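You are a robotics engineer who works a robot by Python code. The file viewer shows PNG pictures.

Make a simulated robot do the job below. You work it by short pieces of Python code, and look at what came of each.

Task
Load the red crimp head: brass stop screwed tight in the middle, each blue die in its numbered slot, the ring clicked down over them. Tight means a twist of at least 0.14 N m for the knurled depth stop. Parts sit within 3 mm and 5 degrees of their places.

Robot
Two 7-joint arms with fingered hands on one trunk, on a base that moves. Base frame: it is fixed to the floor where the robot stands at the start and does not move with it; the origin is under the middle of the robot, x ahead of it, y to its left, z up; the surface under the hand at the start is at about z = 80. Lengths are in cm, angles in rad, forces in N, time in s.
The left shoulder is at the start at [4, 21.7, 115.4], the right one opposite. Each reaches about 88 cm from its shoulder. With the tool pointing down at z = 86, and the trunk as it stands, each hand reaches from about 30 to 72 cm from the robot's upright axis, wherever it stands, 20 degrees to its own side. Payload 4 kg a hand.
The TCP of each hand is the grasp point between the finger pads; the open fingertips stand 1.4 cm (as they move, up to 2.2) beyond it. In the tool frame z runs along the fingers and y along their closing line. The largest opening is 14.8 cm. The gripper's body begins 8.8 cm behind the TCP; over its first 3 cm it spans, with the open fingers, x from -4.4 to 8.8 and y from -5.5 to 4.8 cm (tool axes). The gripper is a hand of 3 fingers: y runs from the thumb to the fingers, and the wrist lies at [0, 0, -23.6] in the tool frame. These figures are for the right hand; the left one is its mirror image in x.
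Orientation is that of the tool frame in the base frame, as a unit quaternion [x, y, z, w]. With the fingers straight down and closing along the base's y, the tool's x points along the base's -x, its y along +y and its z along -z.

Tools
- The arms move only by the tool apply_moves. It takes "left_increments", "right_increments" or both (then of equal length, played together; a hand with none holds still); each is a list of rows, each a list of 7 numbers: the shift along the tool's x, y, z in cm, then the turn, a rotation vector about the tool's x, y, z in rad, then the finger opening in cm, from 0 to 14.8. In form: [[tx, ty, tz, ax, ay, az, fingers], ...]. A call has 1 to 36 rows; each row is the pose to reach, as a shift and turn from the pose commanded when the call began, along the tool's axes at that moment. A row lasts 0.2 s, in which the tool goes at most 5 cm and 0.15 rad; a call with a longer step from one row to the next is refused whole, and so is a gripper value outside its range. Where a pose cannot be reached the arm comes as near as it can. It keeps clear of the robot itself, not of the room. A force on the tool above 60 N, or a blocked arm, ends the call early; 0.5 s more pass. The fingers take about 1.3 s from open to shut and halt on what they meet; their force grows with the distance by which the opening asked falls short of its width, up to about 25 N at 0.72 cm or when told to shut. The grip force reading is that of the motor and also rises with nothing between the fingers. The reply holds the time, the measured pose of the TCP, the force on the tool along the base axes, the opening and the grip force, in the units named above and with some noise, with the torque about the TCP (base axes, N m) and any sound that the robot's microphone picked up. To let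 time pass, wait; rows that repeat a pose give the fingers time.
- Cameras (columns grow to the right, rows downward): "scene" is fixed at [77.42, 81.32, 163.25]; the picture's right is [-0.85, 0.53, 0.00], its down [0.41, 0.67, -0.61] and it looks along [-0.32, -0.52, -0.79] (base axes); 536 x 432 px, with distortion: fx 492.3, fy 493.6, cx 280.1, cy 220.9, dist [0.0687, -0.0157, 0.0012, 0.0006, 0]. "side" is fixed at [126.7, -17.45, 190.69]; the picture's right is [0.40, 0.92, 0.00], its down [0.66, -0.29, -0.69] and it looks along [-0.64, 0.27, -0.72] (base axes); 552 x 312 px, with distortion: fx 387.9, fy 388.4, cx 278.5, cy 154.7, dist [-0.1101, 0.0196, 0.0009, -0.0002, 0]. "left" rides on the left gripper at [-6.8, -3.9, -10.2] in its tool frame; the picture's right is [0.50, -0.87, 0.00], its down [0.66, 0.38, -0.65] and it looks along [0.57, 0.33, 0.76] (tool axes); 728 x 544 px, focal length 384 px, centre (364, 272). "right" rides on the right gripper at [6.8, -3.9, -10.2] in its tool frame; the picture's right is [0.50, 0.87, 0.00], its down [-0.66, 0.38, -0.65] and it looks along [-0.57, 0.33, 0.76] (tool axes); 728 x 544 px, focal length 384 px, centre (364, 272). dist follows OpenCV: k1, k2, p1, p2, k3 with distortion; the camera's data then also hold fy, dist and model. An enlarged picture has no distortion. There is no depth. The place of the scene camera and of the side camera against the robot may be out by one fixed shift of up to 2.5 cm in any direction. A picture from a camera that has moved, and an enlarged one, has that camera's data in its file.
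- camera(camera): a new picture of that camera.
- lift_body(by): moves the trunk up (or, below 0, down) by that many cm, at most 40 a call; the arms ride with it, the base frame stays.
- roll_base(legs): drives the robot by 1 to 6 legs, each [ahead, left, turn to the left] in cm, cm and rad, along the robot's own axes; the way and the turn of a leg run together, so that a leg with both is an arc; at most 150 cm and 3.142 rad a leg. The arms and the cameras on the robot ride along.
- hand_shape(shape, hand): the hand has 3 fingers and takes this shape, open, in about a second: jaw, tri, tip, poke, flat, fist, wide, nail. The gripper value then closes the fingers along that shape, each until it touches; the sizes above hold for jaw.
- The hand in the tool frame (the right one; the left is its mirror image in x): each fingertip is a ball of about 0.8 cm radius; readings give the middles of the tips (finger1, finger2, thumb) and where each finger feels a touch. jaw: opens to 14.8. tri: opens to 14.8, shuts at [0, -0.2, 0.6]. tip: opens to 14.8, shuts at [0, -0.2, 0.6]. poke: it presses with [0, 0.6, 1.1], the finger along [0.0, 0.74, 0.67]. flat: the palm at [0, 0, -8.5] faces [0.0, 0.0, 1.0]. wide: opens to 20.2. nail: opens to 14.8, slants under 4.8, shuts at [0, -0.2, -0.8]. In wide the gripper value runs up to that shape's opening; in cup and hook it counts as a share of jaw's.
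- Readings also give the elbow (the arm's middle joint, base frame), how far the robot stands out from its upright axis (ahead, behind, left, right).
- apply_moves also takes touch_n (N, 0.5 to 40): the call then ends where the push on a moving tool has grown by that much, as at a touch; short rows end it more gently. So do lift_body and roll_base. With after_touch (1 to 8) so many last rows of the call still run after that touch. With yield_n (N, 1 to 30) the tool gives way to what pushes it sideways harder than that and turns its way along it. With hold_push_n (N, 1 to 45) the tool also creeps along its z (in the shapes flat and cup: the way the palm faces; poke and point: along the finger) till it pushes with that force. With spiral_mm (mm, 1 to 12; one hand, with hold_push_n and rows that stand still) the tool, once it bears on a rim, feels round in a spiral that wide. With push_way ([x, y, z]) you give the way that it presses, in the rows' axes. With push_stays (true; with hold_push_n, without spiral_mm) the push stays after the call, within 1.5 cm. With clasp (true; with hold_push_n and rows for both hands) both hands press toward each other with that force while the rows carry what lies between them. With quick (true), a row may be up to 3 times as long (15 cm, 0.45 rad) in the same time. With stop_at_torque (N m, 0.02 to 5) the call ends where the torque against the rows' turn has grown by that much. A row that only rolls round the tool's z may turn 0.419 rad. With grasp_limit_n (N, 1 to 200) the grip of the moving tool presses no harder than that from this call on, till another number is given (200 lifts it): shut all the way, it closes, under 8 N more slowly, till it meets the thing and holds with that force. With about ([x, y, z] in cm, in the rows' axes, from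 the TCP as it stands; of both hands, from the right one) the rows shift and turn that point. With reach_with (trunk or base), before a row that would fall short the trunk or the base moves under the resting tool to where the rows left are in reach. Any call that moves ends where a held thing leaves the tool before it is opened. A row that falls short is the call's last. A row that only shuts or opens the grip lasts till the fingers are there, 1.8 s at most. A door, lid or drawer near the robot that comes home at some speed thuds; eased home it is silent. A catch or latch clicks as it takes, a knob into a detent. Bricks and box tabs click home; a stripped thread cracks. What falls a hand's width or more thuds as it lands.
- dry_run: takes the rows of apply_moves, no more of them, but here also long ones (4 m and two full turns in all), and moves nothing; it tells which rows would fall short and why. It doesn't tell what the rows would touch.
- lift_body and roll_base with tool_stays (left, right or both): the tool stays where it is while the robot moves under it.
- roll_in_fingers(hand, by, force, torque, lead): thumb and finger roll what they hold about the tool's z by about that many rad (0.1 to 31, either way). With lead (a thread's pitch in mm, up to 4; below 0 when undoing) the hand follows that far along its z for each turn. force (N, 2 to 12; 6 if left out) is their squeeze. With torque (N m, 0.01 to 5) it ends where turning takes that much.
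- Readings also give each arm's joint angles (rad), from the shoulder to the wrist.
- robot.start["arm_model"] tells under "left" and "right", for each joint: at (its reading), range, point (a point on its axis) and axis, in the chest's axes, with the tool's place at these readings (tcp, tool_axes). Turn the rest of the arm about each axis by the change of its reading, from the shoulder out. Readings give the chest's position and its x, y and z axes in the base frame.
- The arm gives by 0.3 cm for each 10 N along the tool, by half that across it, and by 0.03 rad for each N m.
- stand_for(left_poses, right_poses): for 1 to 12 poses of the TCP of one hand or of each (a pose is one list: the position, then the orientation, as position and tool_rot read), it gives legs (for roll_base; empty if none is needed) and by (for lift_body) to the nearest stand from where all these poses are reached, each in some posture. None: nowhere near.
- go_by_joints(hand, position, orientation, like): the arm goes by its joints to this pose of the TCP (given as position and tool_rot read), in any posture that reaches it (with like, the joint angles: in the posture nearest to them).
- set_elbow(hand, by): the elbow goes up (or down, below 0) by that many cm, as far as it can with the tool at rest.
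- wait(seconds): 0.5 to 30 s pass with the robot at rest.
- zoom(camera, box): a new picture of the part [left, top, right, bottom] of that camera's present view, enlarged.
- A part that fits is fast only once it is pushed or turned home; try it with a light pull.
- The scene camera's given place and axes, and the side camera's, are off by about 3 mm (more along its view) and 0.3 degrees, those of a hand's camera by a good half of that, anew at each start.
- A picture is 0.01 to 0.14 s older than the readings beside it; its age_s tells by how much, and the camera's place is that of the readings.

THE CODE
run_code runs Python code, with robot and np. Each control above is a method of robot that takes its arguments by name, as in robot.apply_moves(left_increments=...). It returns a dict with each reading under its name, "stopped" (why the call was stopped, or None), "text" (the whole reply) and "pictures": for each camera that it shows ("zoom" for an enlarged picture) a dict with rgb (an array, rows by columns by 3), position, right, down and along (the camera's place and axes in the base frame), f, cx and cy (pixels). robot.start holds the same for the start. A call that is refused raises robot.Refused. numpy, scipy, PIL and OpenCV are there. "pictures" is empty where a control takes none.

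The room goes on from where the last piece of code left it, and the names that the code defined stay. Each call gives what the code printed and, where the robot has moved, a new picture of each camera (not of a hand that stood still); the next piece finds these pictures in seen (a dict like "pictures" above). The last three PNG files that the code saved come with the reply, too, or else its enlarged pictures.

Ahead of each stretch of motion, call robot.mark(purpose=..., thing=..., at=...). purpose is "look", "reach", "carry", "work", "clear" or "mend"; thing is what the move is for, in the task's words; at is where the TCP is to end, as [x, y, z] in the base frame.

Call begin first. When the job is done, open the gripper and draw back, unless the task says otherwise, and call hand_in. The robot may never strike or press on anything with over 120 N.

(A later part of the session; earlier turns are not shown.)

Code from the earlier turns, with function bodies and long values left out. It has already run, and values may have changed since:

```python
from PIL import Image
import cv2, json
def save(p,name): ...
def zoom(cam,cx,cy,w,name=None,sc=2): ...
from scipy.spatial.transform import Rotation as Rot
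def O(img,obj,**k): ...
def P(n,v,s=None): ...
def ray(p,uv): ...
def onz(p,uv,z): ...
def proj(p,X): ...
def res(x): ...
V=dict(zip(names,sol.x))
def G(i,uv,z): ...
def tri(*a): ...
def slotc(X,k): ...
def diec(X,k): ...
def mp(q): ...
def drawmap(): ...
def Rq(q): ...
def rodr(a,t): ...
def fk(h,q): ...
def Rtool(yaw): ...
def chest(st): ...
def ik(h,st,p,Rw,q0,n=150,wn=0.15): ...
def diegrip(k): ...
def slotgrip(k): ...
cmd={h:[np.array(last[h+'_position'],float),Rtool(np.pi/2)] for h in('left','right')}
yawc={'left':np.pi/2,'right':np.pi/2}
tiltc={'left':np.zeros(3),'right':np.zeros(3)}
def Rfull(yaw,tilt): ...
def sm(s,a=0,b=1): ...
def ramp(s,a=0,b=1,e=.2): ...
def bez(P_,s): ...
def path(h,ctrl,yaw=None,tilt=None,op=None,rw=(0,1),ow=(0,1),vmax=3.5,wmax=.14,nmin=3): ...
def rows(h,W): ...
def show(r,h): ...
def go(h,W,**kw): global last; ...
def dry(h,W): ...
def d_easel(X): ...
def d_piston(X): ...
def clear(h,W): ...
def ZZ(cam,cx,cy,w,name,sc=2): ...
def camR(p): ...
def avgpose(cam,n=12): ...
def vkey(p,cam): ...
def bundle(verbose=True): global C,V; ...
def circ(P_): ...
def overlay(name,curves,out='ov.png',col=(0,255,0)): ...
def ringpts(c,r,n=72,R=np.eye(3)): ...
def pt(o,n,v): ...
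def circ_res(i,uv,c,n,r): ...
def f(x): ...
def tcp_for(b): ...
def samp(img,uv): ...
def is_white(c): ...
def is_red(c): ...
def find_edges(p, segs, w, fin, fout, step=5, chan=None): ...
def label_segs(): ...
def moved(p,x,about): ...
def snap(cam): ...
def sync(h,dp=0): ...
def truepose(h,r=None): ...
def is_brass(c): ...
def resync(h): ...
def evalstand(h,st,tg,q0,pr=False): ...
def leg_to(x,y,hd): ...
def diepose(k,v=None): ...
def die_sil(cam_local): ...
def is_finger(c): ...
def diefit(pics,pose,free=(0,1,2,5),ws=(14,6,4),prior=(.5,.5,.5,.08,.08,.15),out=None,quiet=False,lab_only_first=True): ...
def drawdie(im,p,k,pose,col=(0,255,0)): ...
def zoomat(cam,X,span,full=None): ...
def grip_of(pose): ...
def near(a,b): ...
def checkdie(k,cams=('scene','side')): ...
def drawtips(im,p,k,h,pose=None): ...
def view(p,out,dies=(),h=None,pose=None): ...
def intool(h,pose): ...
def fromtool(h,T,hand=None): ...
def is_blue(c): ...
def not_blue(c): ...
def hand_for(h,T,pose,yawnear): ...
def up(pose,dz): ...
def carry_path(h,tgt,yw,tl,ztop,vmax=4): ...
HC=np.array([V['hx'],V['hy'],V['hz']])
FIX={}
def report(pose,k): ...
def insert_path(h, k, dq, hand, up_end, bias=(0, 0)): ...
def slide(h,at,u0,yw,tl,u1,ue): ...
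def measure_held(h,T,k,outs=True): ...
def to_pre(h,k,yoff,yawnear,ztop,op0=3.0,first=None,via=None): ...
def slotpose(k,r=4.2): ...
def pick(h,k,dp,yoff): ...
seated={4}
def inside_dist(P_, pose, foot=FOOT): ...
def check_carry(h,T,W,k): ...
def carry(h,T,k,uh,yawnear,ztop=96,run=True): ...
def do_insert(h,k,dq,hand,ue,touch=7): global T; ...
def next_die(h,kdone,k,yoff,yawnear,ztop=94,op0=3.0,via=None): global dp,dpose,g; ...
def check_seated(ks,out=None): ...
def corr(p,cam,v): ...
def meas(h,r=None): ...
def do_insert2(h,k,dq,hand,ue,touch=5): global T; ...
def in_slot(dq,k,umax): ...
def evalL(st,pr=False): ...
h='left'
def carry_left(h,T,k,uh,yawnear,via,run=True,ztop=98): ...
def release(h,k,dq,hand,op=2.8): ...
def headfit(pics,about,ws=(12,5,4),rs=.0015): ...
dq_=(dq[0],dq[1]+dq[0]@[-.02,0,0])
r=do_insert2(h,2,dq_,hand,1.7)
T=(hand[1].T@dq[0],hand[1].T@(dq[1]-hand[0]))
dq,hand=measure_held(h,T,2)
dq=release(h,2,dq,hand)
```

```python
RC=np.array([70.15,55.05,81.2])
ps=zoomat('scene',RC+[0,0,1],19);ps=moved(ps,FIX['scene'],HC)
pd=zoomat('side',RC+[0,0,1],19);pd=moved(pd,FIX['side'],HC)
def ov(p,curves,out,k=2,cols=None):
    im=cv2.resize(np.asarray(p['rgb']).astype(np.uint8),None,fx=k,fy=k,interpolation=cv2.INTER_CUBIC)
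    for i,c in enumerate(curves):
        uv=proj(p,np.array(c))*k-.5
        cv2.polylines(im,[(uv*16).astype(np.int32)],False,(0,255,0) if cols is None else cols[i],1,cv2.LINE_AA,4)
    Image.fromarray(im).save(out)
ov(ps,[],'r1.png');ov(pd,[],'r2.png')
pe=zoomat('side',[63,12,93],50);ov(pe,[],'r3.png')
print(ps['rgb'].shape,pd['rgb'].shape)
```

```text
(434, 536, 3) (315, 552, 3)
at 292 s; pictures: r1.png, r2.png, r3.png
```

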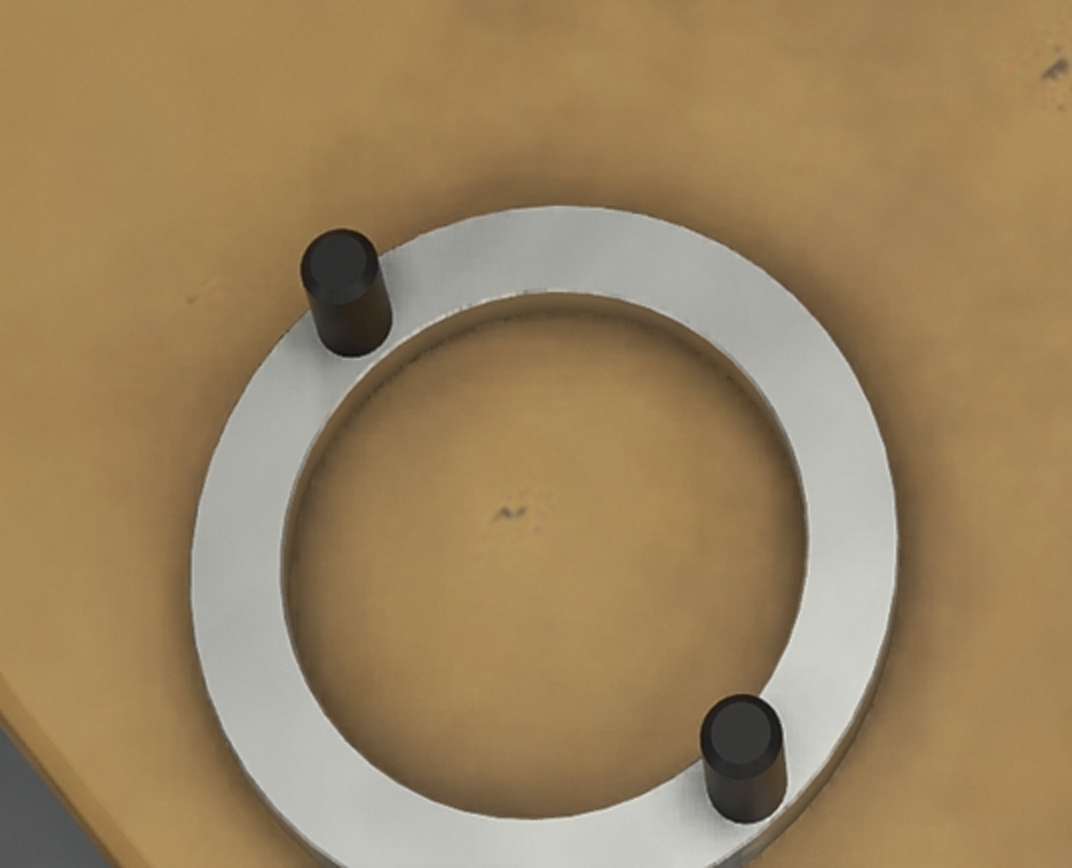

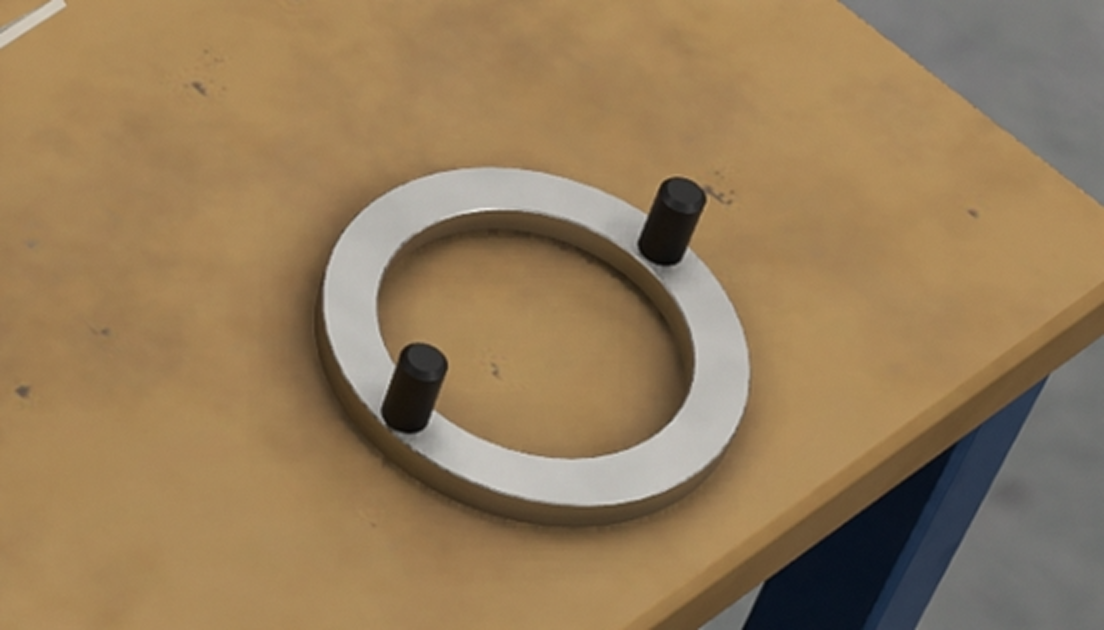

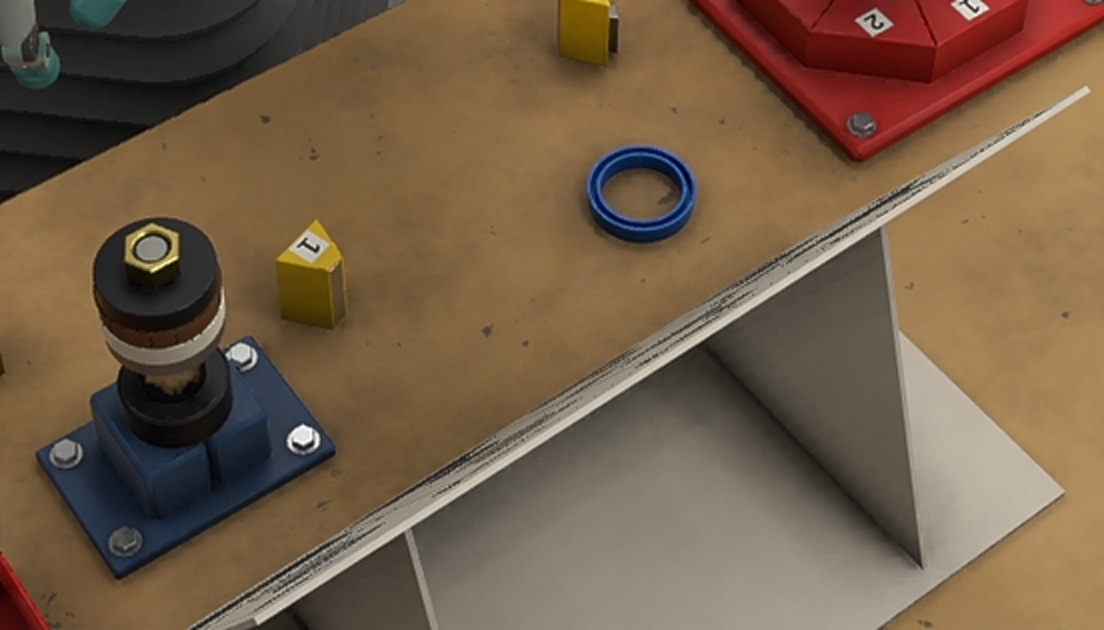

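```python
from scipy.optimize import least_squares
RO,RI=6.27,4.66
def silver(cs):
    mx=cs.max(1);mn=cs.min(1);return (mn>120)&((mx-mn)<.17*mx)
def ring_edges(p,c,R,w,ro,ri,n=120,sil=silver):
    img=np.asarray(p['rgb']).astype(float);H_,W_=img.shape[:2];t=np.arange(-w,w+.01,.5);out=[]
    for j,(rad,sg) in enumerate(((ro,1),(ri,-1))):
        for a in np.linspace(0,2*np.pi,n,endpoint=False):
            e=R@[np.cos(a),np.sin(a),0];tg=R@[-np.sin(a),np.cos(a),0];X=c+rad*e
            if (X-p['position'])@p['along']<2:continue
            u=proj(p,X);d=proj(p,X+.05*tg)-u;nn=np.array([-d[1],d[0]])/np.linalg.norm(d)
            if nn@(proj(p,X+.05*sg*e)-u)<0:nn=-nn
            UV=u+np.outer(t,nn)
            if not((UV[:,0]>1)&(UV[:,0]<W_-2)&(UV[:,1]>1)&(UV[:,1]<H_-2)).all():continue
            cs=samp(img,UV);m=sil(cs);k=4
            cand=[i for i in range(k+2,len(t)-k-2) if m[i-k-2:i-k+1].all() and not m[i+k:i+k+3].any()]
            if not cand:continue
            i0=min(cand,key=lambda i:abs(t[i]));grp=[i for i in cand if abs(i-i0)<=2*k];i0=int(round(np.mean(grp)))
            ci,co=cs[i0-k],cs[i0+k];dd=co-ci
            if dd@dd<400:continue
            g=(cs[i0-k:i0+k+1]-ci)@dd/(dd@dd);x=np.where((g[:-1]<.5)&(g[1:]>=.5))[0]
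            if len(x)==0:continue
            x=x[0];tt=t[i0-k+x]+.5*(.5-g[x])/(g[x+1]-g[x]);out.append((j,a,u+nn*tt,nn))
    return out
def ringfit(pics,c,R=np.eye(3),free=(0,1,2),ws=(14,6,4),ro=None,ri=None,prior=(1,1,1,.1,.1,.3,.3),wts=None,sil=silver):
    ro=ro or RO;ri=ri or RI;c=np.array(c,float);x=np.zeros(7);free=list(free);wts=wts or [1]*len(pics)
    def st(x):return c+x[:3],Rot.from_rotvec([x[3],x[4],0]).as_matrix()@R,ro+x[5],ri+x[6]
    for w in ws:
        c_,R_,ro_,ri_=st(x);E=[ring_edges(p,c_,R_,w,ro_,ri_,sil=sil) for p in pics]
        def res(y):
            xx=x.copy();xx[free]=y;c_,R_,ro_,ri_=st(xx);o=[]
            for p,e,wt in zip(pics,E,wts):
                if not e:continue
                a=np.array([q[1] for q in e]);rad=np.array([ro_ if q[0]==0 else ri_ for q in e])
                X=c_+(np.c_[np.cos(a),np.sin(a),0*a]*rad[:,None])@R_.T
                o.append(wt*((proj(p,X)-np.array([q[2] for q in e]))*np.array([q[3] for q in e])).sum(1))
            return np.concatenate(o+[y/np.array(prior)[free]*.7])
        s=least_squares(res,x[free],loss='cauchy',f_scale=.8);x[free]=s.x
    c_,R_,ro_,ri_=st(x)
    print('ringfit n',[len(e) for e in E],'med %.2f'%np.median(np.abs(s.fun)),'c',c_.round(3),'tilt deg',np.degrees(Rot.from_matrix(R_).as_rotvec()).round(2),'ro %.3f ri %.3f'%(ro_,ri_))
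    return c_,R_,ro_,ri_,E
def ringview(p,f,out,E=None,k=None):
    k=k or (1.5 if p['rgb'].shape[1]>600 else 2)
    ov(p,[ringpts(f[0],f[2],R=f[1]),ringpts(f[0],f[3],R=f[1])],out,k)
    if E:
        im=np.array(Image.open(out))
        for q in E:cv2.circle(im,tuple(np.round(q[2]*k-.5).astype(int)),1,(255,0,255),-1)
        Image.fromarray(im).save(out)
f0=ringfit([ps,pd],RC,free=range(7))
f1=ringfit([ps,pd],RC,free=(0,1,2,5,6))
ringview(ps,f1,'r1.png',f1[4][0]);ringview(pd,f1,'r2.png',f1[4][1])
pr=snap('right');ov(pr,[],'r3.png',1.5)
```

```text
ringfit n [206, 221] med 0.26 c [70.093 55.11  81.164] tilt deg [0.03 0.09 0.  ] ro 6.272 ri 4.660
ringfit n [206, 221] med 0.27 c [70.093 55.11  81.163] tilt deg [0. 0. 0.] ro 6.273 ri 4.661
at 292 s; pictures: r1.png, r2.png, r3.png
```

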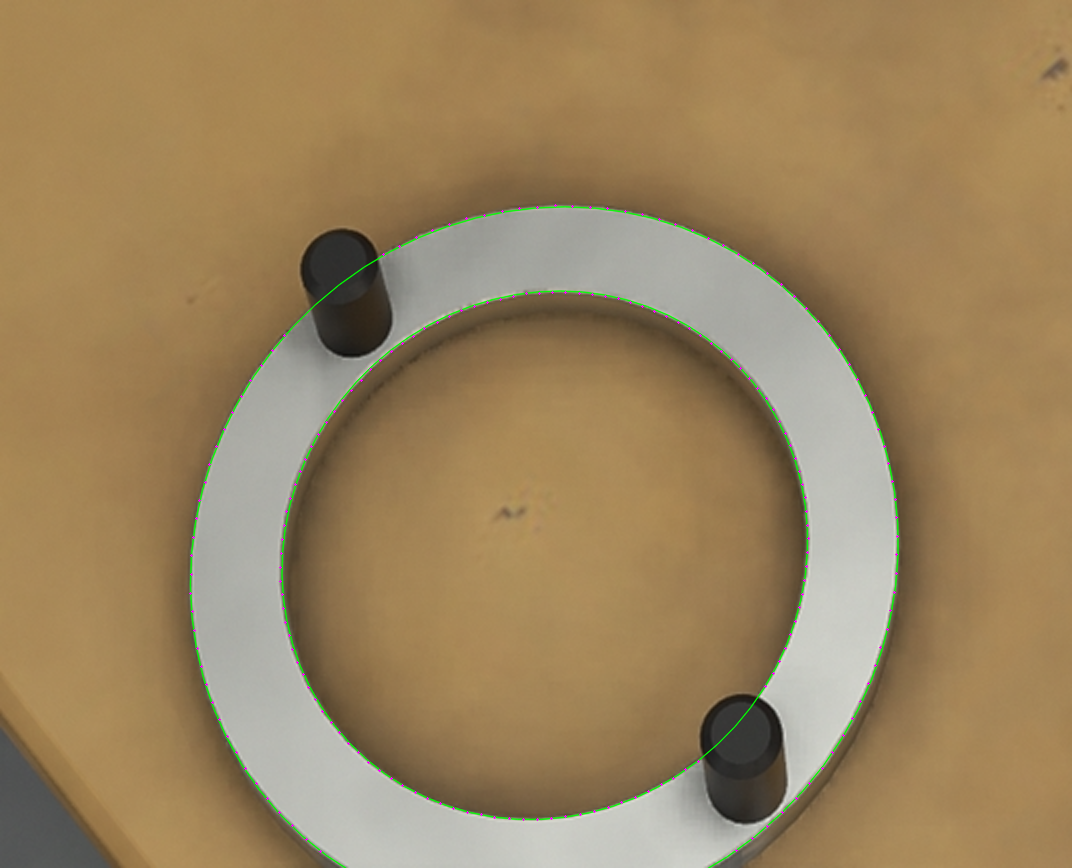

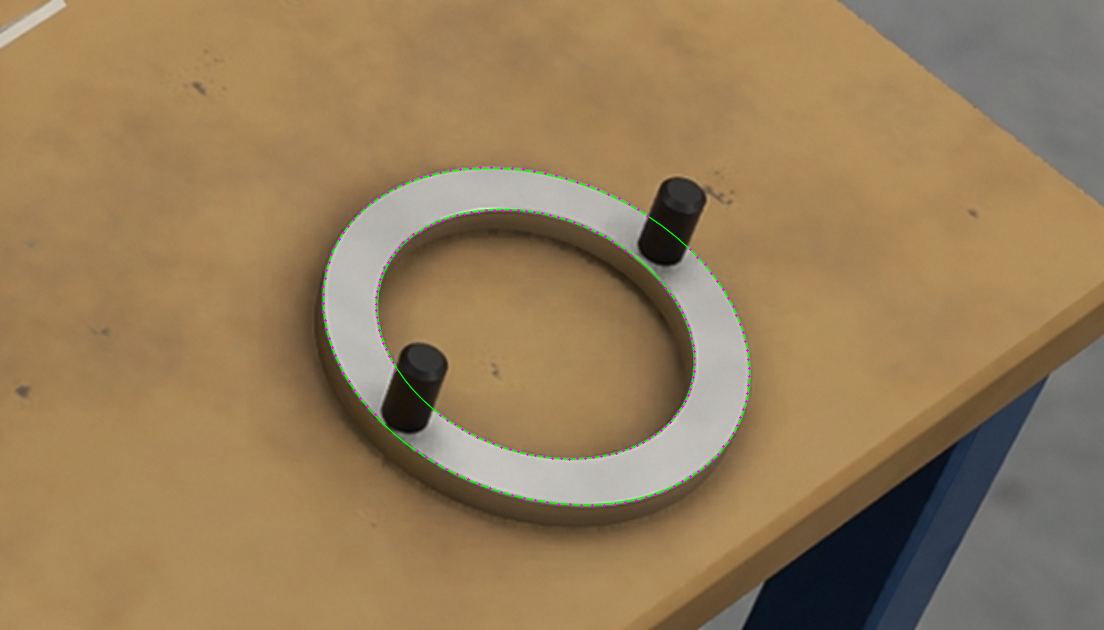

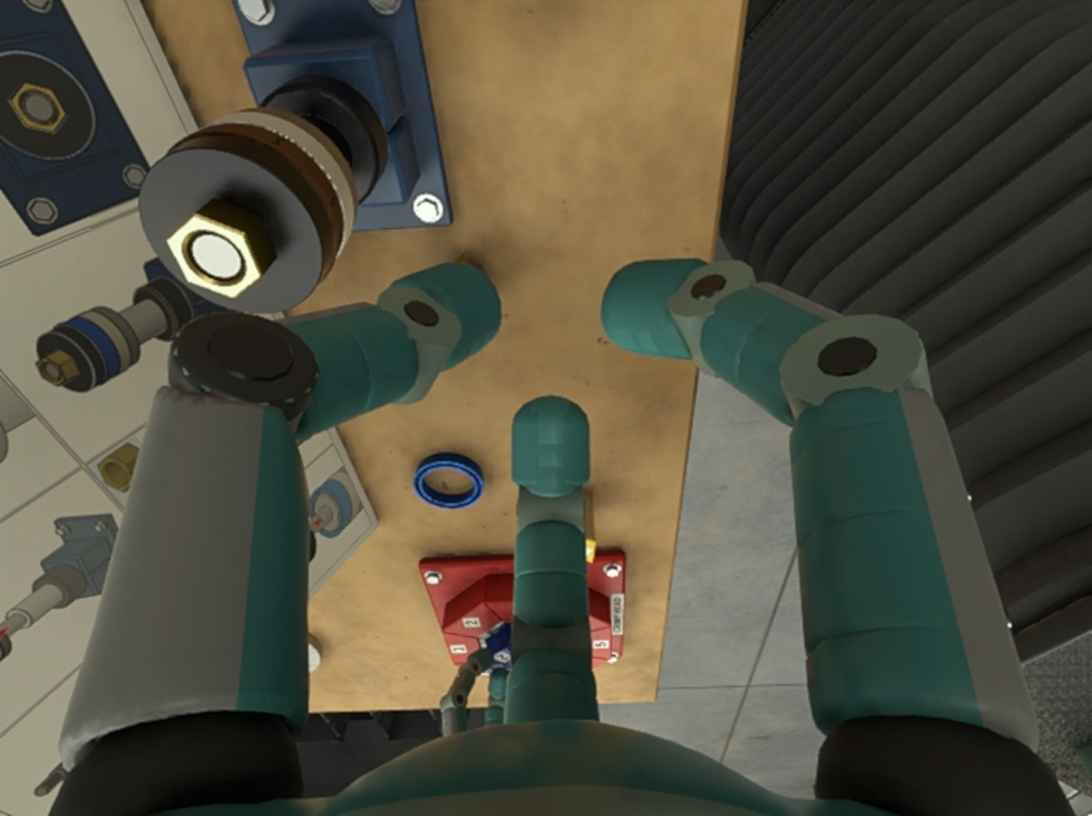

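```python
RC=f1[0].copy()
cmd[h][0]=meas(h)[0];p0=cmd[h][0].copy();print(p0)
tgt=np.array([RC[0],RC[1],85.8])
W=path(h,[p0+[0,0,9],[56,50,101],tgt+[-1,-.5,11],tgt],yaw=np.radians(11),tilt=[0,0,0],op=14.4,rw=(.1,.85),ow=(.2,.75),vmax=3.2)
for w in W:print(np.round(w[0],1),round(np.degrees(w[1]),1),round(w[3],1))
clear(h,W)
W2=W+[(np.array([RC[0],RC[1],z]),W[-1][1],W[-1][2],14.4) for z in(84,82.5,81.3)]
r=dry(h,W2);print({k:v for k,v in r.items() if k not in('text','pictures')})
```

```text
[43.19667908 41.15561743 88.26637553]
[43.2 41.2 88.5] 26.4 2.8
[43.2 41.2 89.1] 26.4 2.8
[43.4 41.3 90.1] 26.2 2.8
[43.9 41.6 91.4] 25.6 2.8
[44.7 42.2 92.9] 24.5 3.1
[46.2 43.1 94.4] 23.2 3.8
[48.3 44.4 95.7] 21.9 4.9
[50.7 45.8 96.7] 20.6 6.3
[53.4 47.2 97.2] 19.4 7.8
[56.2 48.7 97.3] 18.1 9.4
[59.  50.1 96.9] 16.8 10.9
[61.7 51.4 96.2] 15.5 12.3
[64.2 52.6 95. ] 14.2 13.4
[66.4 53.6 93.3] 12.9 14.1
[68.1 54.3 91.4] 11.9 14.4
[69.1 54.7 89.6] 11.2 14.4
[69.7 54.9 88. ] 11.0 14.4
[70.  55.  86.8] 11.0 14.4
[70.1 55.1 86.1] 11.0 14.4
[70.1 55.1 85.8] 11.0 14.4
20 rows; clearances {}
every row is in reach
left fingertips at the last pose, as now bent (base frame): [[71.5, 53.5, 80.7], [70.9, 57.0, 80.6], [68.1, 54.7, 80.6]]
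{'stopped': None, 'every row is in reach': '', 'left fingertips at the last pose, as now bent (base frame)': [[71.5, 53.5, 80.7], [70.9, 57.0, 80.6], [68.1, 54.7, 80.6]]}
at 292 s; pictures: scene, side
```

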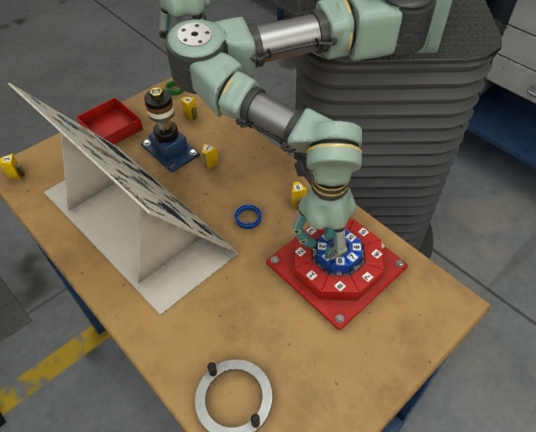

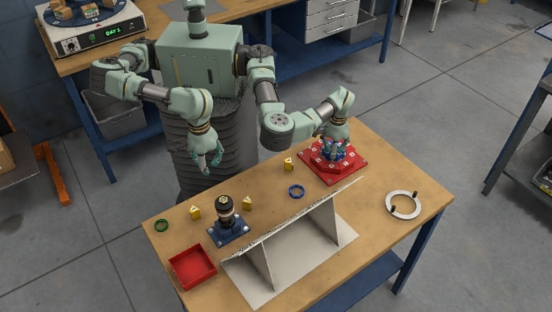

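```python
robot.mark(purpose='reach',thing='the ring',at=[float(RC[0]),float(RC[1]),81.6])
W=path(h,[p0+[0,0,8],[56,50,97],tgt+[-1,-.5,10],tgt],yaw=np.radians(11),tilt=[0,0,0],op=14.4,rw=(.1,.85),ow=(.2,.75),vmax=3.2)
r=go(h,W)
check_seated(range(1,9),'ov3.png')
pm,Rm=meas(h);pl=corr(snap(h),h,V) if False else snap(h)
ps=moved(zoomat('scene',RC+[0,0,3],24),FIX['scene'],HC);pd=moved(zoomat('side',RC+[0,0,3],30),FIX['side'],HC)
view(ps,'ov1.png',h=h);view(pd,'ov2.png',h=h)
```

```text
t 296.6 stop: None | pos [70.09 55.   85.59] d [-0.   -0.11 -0.21] rot err [-0.03  0.32  0.12] F [0.2, 0.2, -0.8] T [-0.01, -0.02, -0.01] w 14.53 gf 0.1
   tips [[-6.95, 4.0, 0.63], [7.06, 3.99, 0.5], [0.01, -8.07, 0.62]] q [1.424, 0.768, 1.63, 0.712, 1.093, 1.838, 1.817] elbow [50.59, 34.49, 111.52]
   > left joints allow a turn about the tool's z of: [5.236, -1.222]
1 in slot frame: tenon foot (f,l,up) [ 0.108  0.062 -0.028] top [ 0.031  0.026 -0.023] rot deg [ 0.37 -0.88 -0.79]
2 in slot frame: tenon foot (f,l,up) [ 0.104  0.068 -0.018] top [ 0.076 -0.019 -0.017] rot deg [ 0.89 -0.31 -1.55]
3 in slot frame: tenon foot (f,l,up) [0.044 0.09  0.007] top [ 0.078 -0.021  0.003] rot deg [1.27 0.4  0.03]
4 in slot frame: tenon foot (f,l,up) [-0.093 -0.086  0.027] top [-0.004  0.004  0.019] rot deg [-0.92  1.03  1.42]
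5 in slot frame: tenon foot (f,l,up) [ 0.017 -0.048  0.029] top [0.134 0.021 0.019] rot deg [-0.67  1.36  1.5 ]
6 in slot frame: tenon foot (f,l,up) [-0.046 -0.063  0.046] top [0.086 0.001 0.034] rot deg [-0.77  1.51 -0.44]
7 in slot frame: tenon foot (f,l,up) [ 0.114 -0.094 -0.012] top [ 0.081 -0.01  -0.011] rot deg [-0.95 -0.37  0.08]
8 in slot frame: tenon foot (f,l,up) [ 0.122 -0.076 -0.014] top [ 0.075 -0.005 -0.011] rot deg [-0.86 -0.54 -0.78]
at 297 s; pictures: scene, left, side, ov3.png, ov1.png, ov2.png
```

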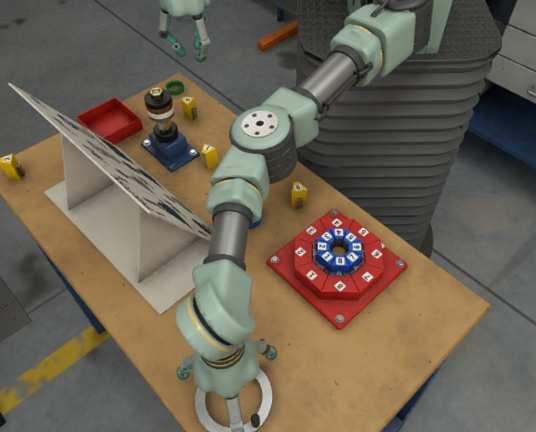

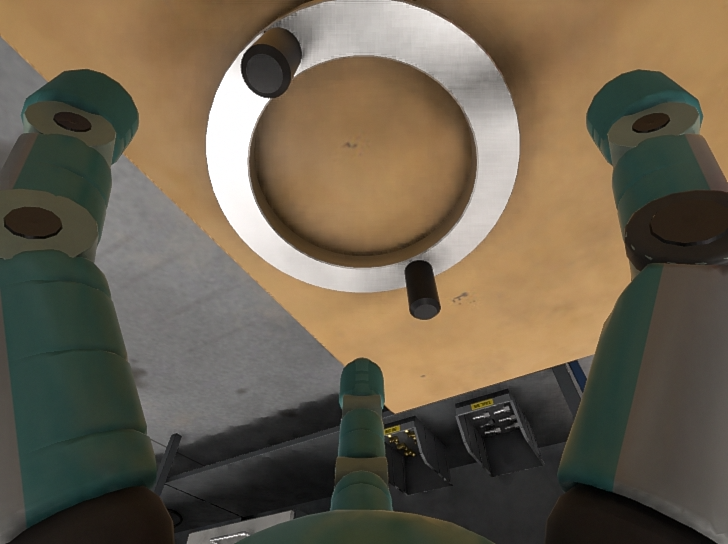

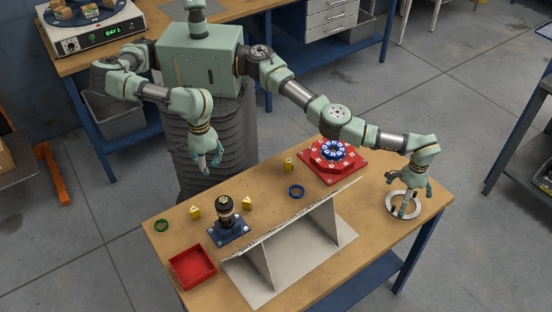

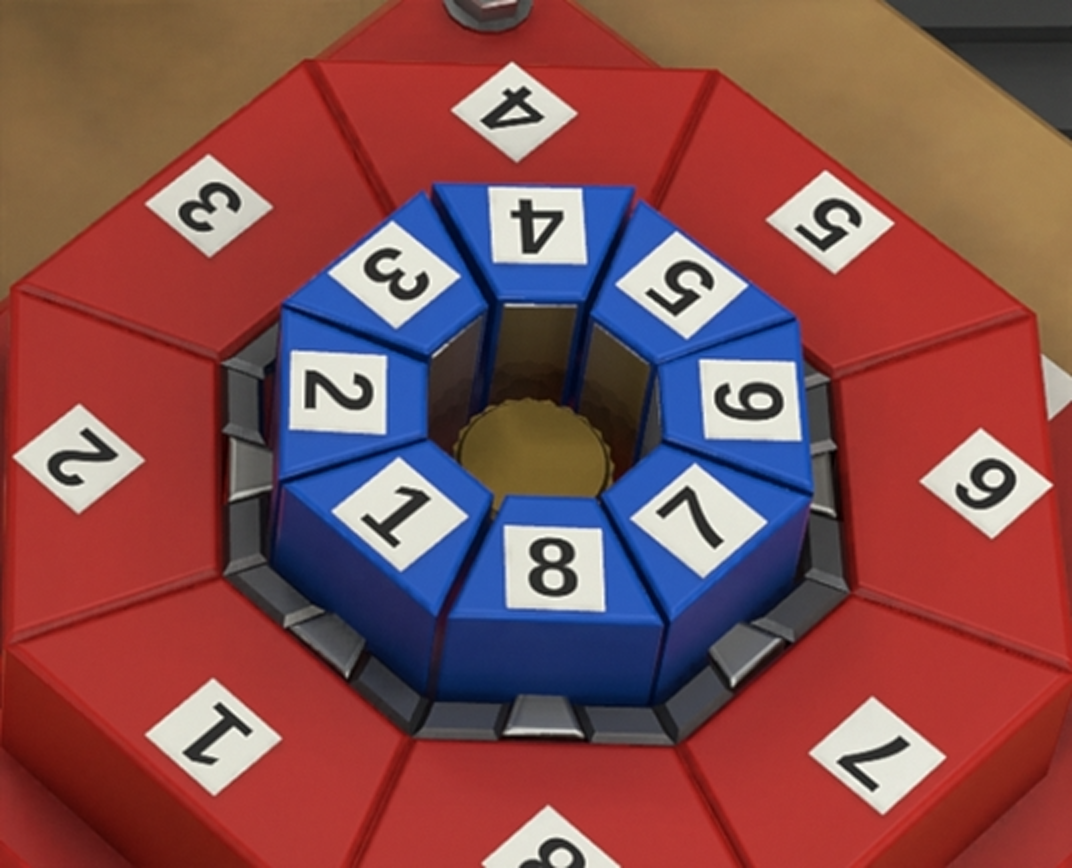

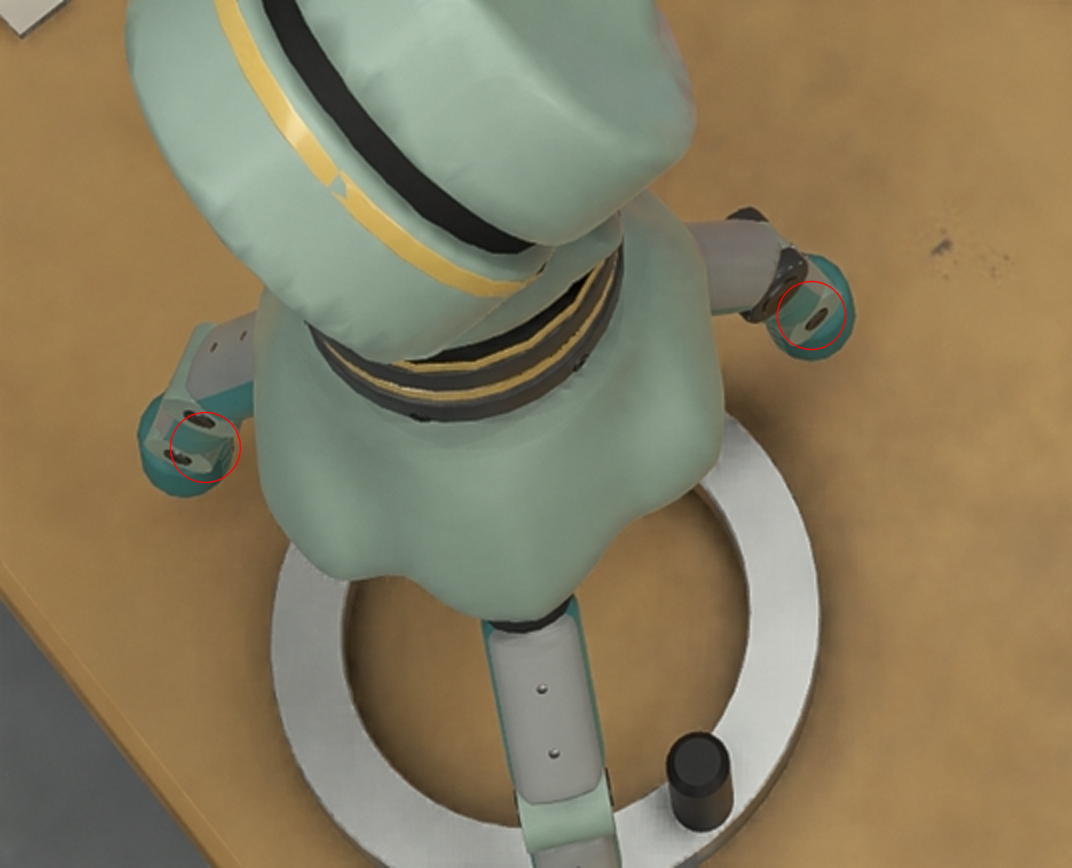

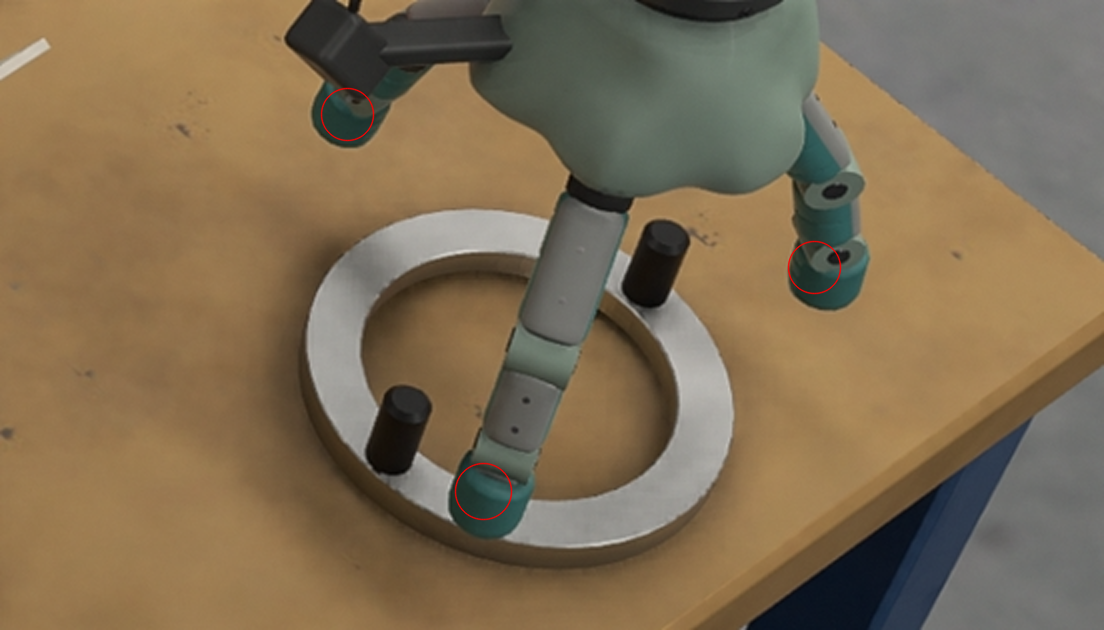

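```python
pl=snap(h);pm,Rm=meas(h);print(pm,np.degrees(Rot.from_matrix(Rm@cmd[h][1].T).as_rotvec()))
sil2=lambda cs:(cs.min(1)>110)&((cs.max(1)-cs.min(1))<.14*cs.max(1))
fa=ringfit([pl],RC,free=(0,1,2),sil=sil2);fb=ringfit([pl],RC,free=(0,1,2,3,4),sil=sil2)
ringview(pl,fa,'r1.png',fa[4][0])
print('ring in tool',Rm.T@(fa[0]-pm),Rm.T@(fb[0]-pm))
f2=ringfit([ps,pd],RC)
```

```text
[69.93744218 55.099026   85.73192625] [-0.03107715  0.32274859  0.1227501 ]
ringfit n [216] med 0.27 c [69.913 55.028 81.278] tilt deg [0. 0. 0.] ro 6.270 ri 4.660
ringfit n [216] med 0.27 c [69.912 55.028 81.27 ] tilt deg [ 0.14 -0.08  0.  ] ro 6.270 ri 4.660
ring in tool [-0.06699418 -0.01219629  4.4540717 ] [-0.06719033 -0.01320737  4.46247583]
ringfit n [120, 183] med 0.21 c [70.094 55.112 81.153] tilt deg [0. 0. 0.] ro 6.270 ri 4.660
at 297 s; pictures: r1.png
```

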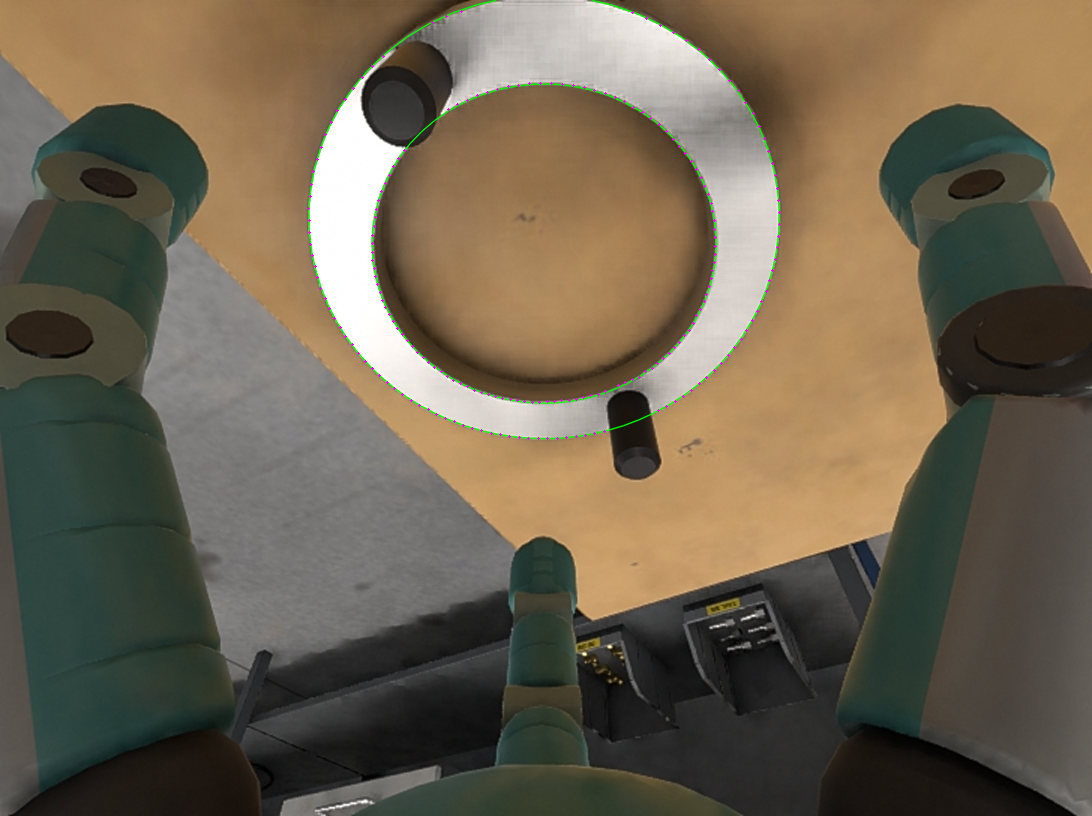

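```python
pz=zoomat(h,fa[0]+[1.5,4.3,-.5],4,pl)
ov(pz,[ringpts(fa[0]+[0,0,-d],RI,360) for d in(0,.8,1.0,1.2)],'r1.png',1.5,cols=[(0,255,0),(255,0,0),(0,255,255),(255,255,0)])
ov(pz,[],'r2.png',1.5)
pz2=moved(zoomat('side',RC+[5.5,-2,-.5],6),FIX['side'],HC)
ov(pz2,[ringpts(f2[0]+[0,0,-d],RO,360) for d in(0,.8,1.0,1.2)],'r3.png',2,cols=[(0,255,0),(255,0,0),(0,255,255),(255,255,0)])
```

```text
at 297 s; pictures: r1.png, r2.png, r3.png
```

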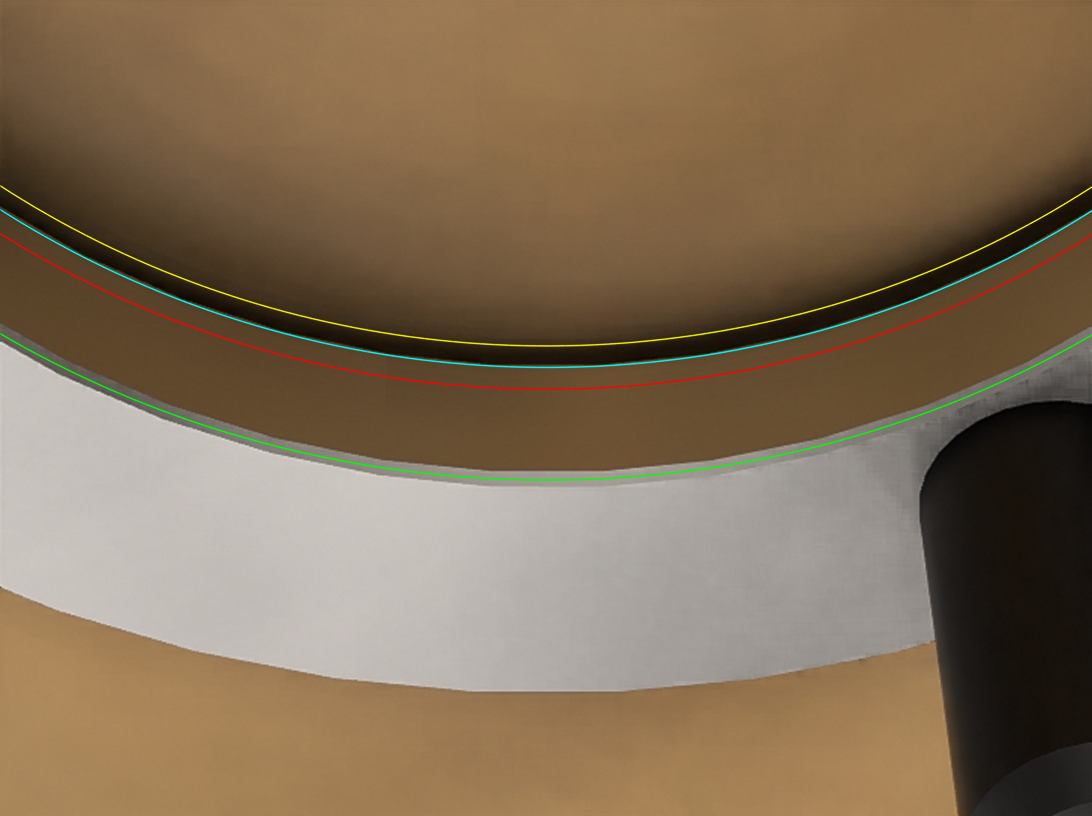

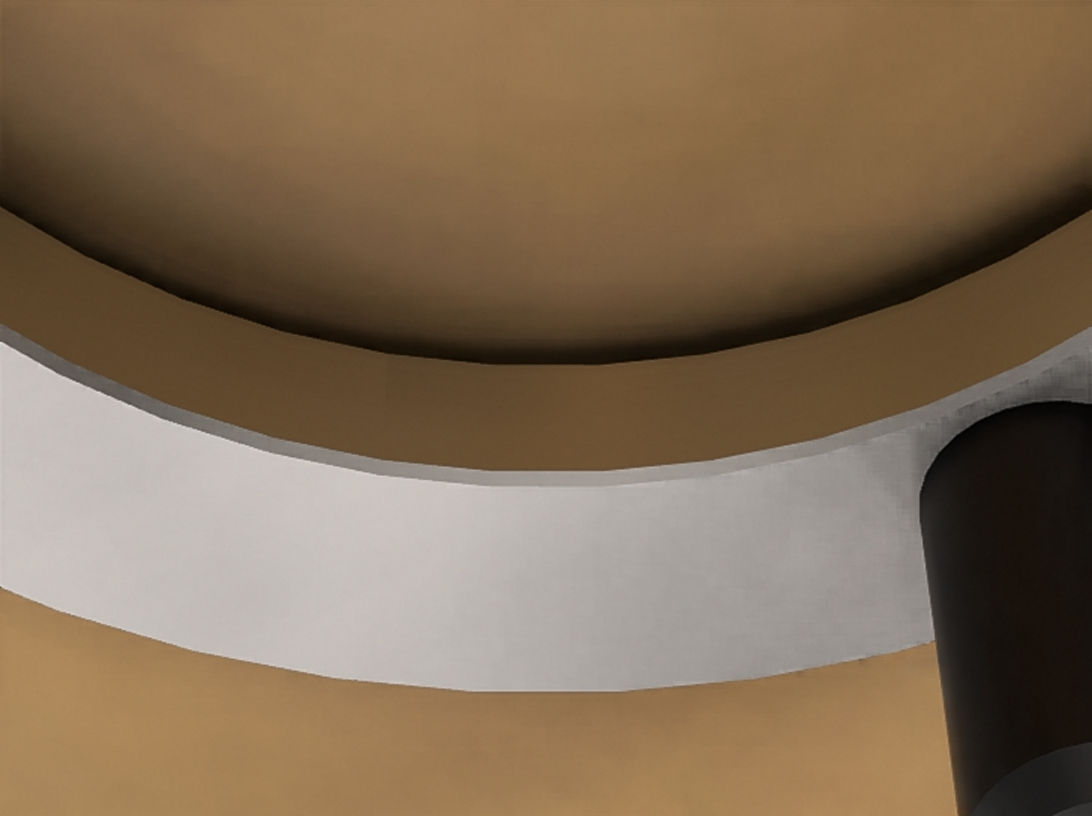

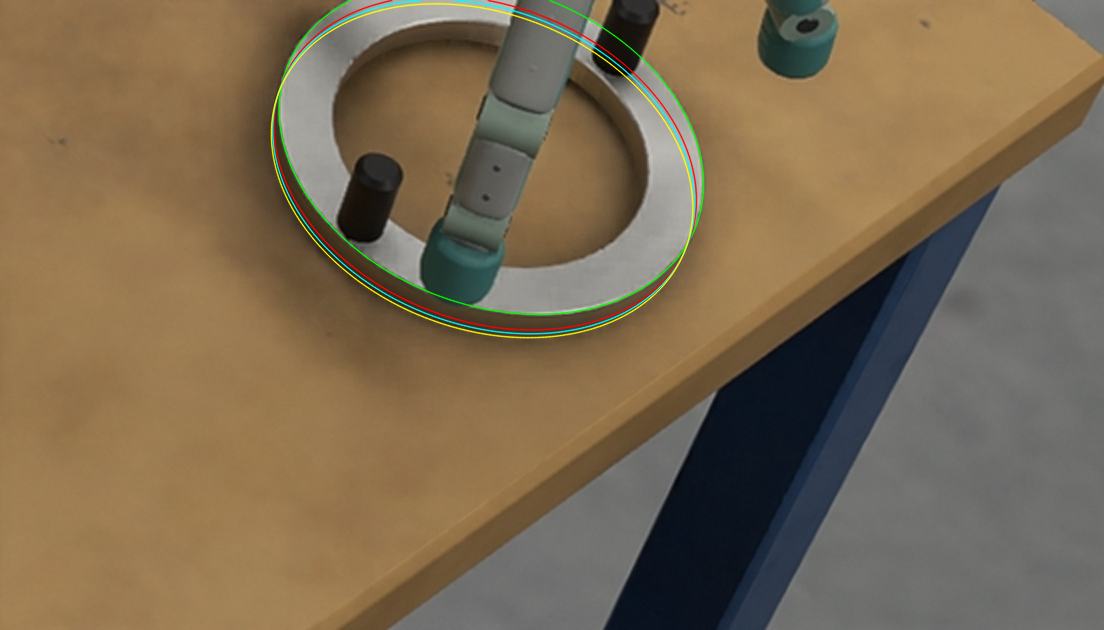

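```python
cmd[h][0]=pm.copy();off=fa[0]-pm;off[2]=0
W=[(pm+off*min(1,d/2)+[0,0,-d],yawc[h],tiltc[h],14.4) for d in(.4,1.2,2.1,2.9,3.5,3.85,4.05)]
r=go(h,W,touch_n=3)
pl=snap(h);pm,Rm=meas(h);fa=ringfit([pl],fa[0],free=(0,1,2),sil=sil2);print('ring in tool',Rm.T@(fa[0]-pm))
pd=moved(zoomat('side',RC+[0,0,2],22),FIX['side'],HC);view(pd,'ov2.png',h=h)
```

```text
t 298.9 stop: None | pos [70.12 55.06 81.5 ] d [ 0.21  0.03 -0.18] rot err [-0.03  0.32  0.12] F [-0.3, 0.0, -0.4] T [0.01, 0.01, 0.02] w 14.53 gf 0.1
   tips [[-6.95, 4.0, 0.63], [7.06, 3.99, 0.5], [0.01, -8.07, 0.62]] q [1.325, 0.78, 1.689, 0.651, 1.173, 1.768, 1.883] elbow [50.3, 35.45, 108.86]
   > left joints allow a turn about the tool's z of: [5.236, -1.047]
ringfit n [215] med 0.35 c [70.148 55.228 81.182] tilt deg [0. 0. 0.] ro 6.270 ri 4.660
ring in tool [ 0.04142551 -0.00863901  0.47029728]
at 299 s; pictures: scene, left, side, ov2.png
```

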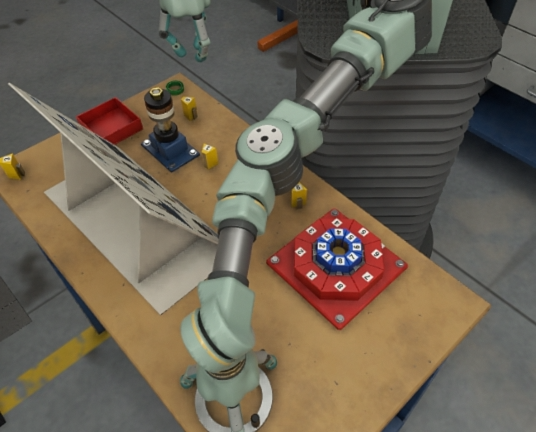

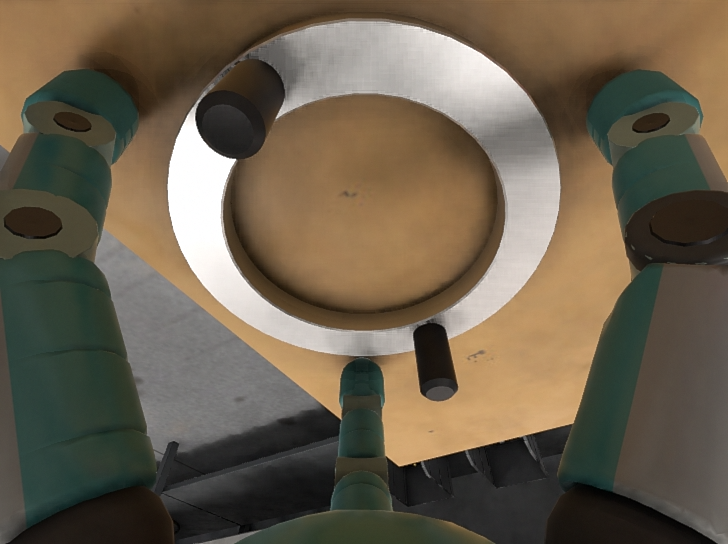

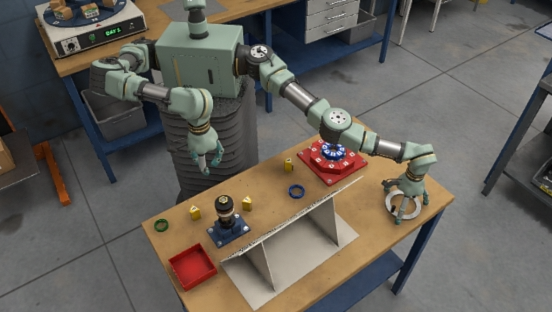

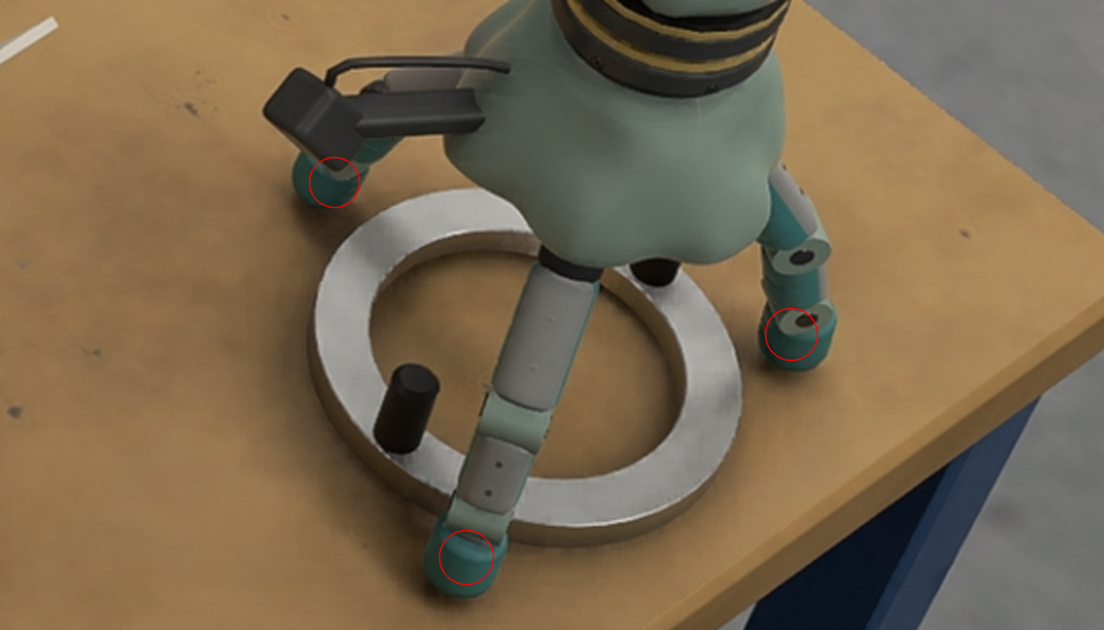

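```python
cmd[h][0]=pm.copy()
r=go(h,[(pm,yawc[h],tiltc[h],13.4),(pm,yawc[h],tiltc[h],12.5),(pm,yawc[h],tiltc[h],11.0),(pm,yawc[h],tiltc[h],11.0)],grasp_limit_n=18)
pl=snap(h);pm,Rm=meas(h);fa=ringfit([pl],fa[0],free=(0,1,2,3,4),sil=sil2);print('ring in tool',Rm.T@(fa[0]-pm))
pd=moved(zoomat('side',RC+[0,0,2],22),FIX['side'],HC);view(pd,'ov2.png',h=h)
```

```text
t 300.9 stop: None | pos [70.1  55.11 81.47] d [-0.07 -0.08 -0.18] rot err [-0.1   0.23  0.12] F [0.4, -0.2, 0.6] T [-0.01, -0.05, -0.01] w 12.25 gf 18.1
   tips [[-5.99, 3.34, 0.67], [5.78, 3.43, 0.63], [0.06, -6.56, 0.72]] q [1.325, 0.78, 1.689, 0.654, 1.175, 1.766, 1.881] elbow [50.3, 35.45, 108.86]
   > left_touch: [[-5.55, 3.31, 0.72], [5.25, 3.17, 0.68], [-0.02, -6.13, 0.43]]
   > left joints allow a turn about the tool's z of: [5.236, -1.047]
ringfit n [200] med 0.42 c [70.254 55.145 81.18 ] tilt deg [0.27 0.06 0.  ] ro 6.270 ri 4.660
ring in tool [-0.08906837  0.08725142  0.43594261]
at 301 s; pictures: scene, left, side, ov2.png
```

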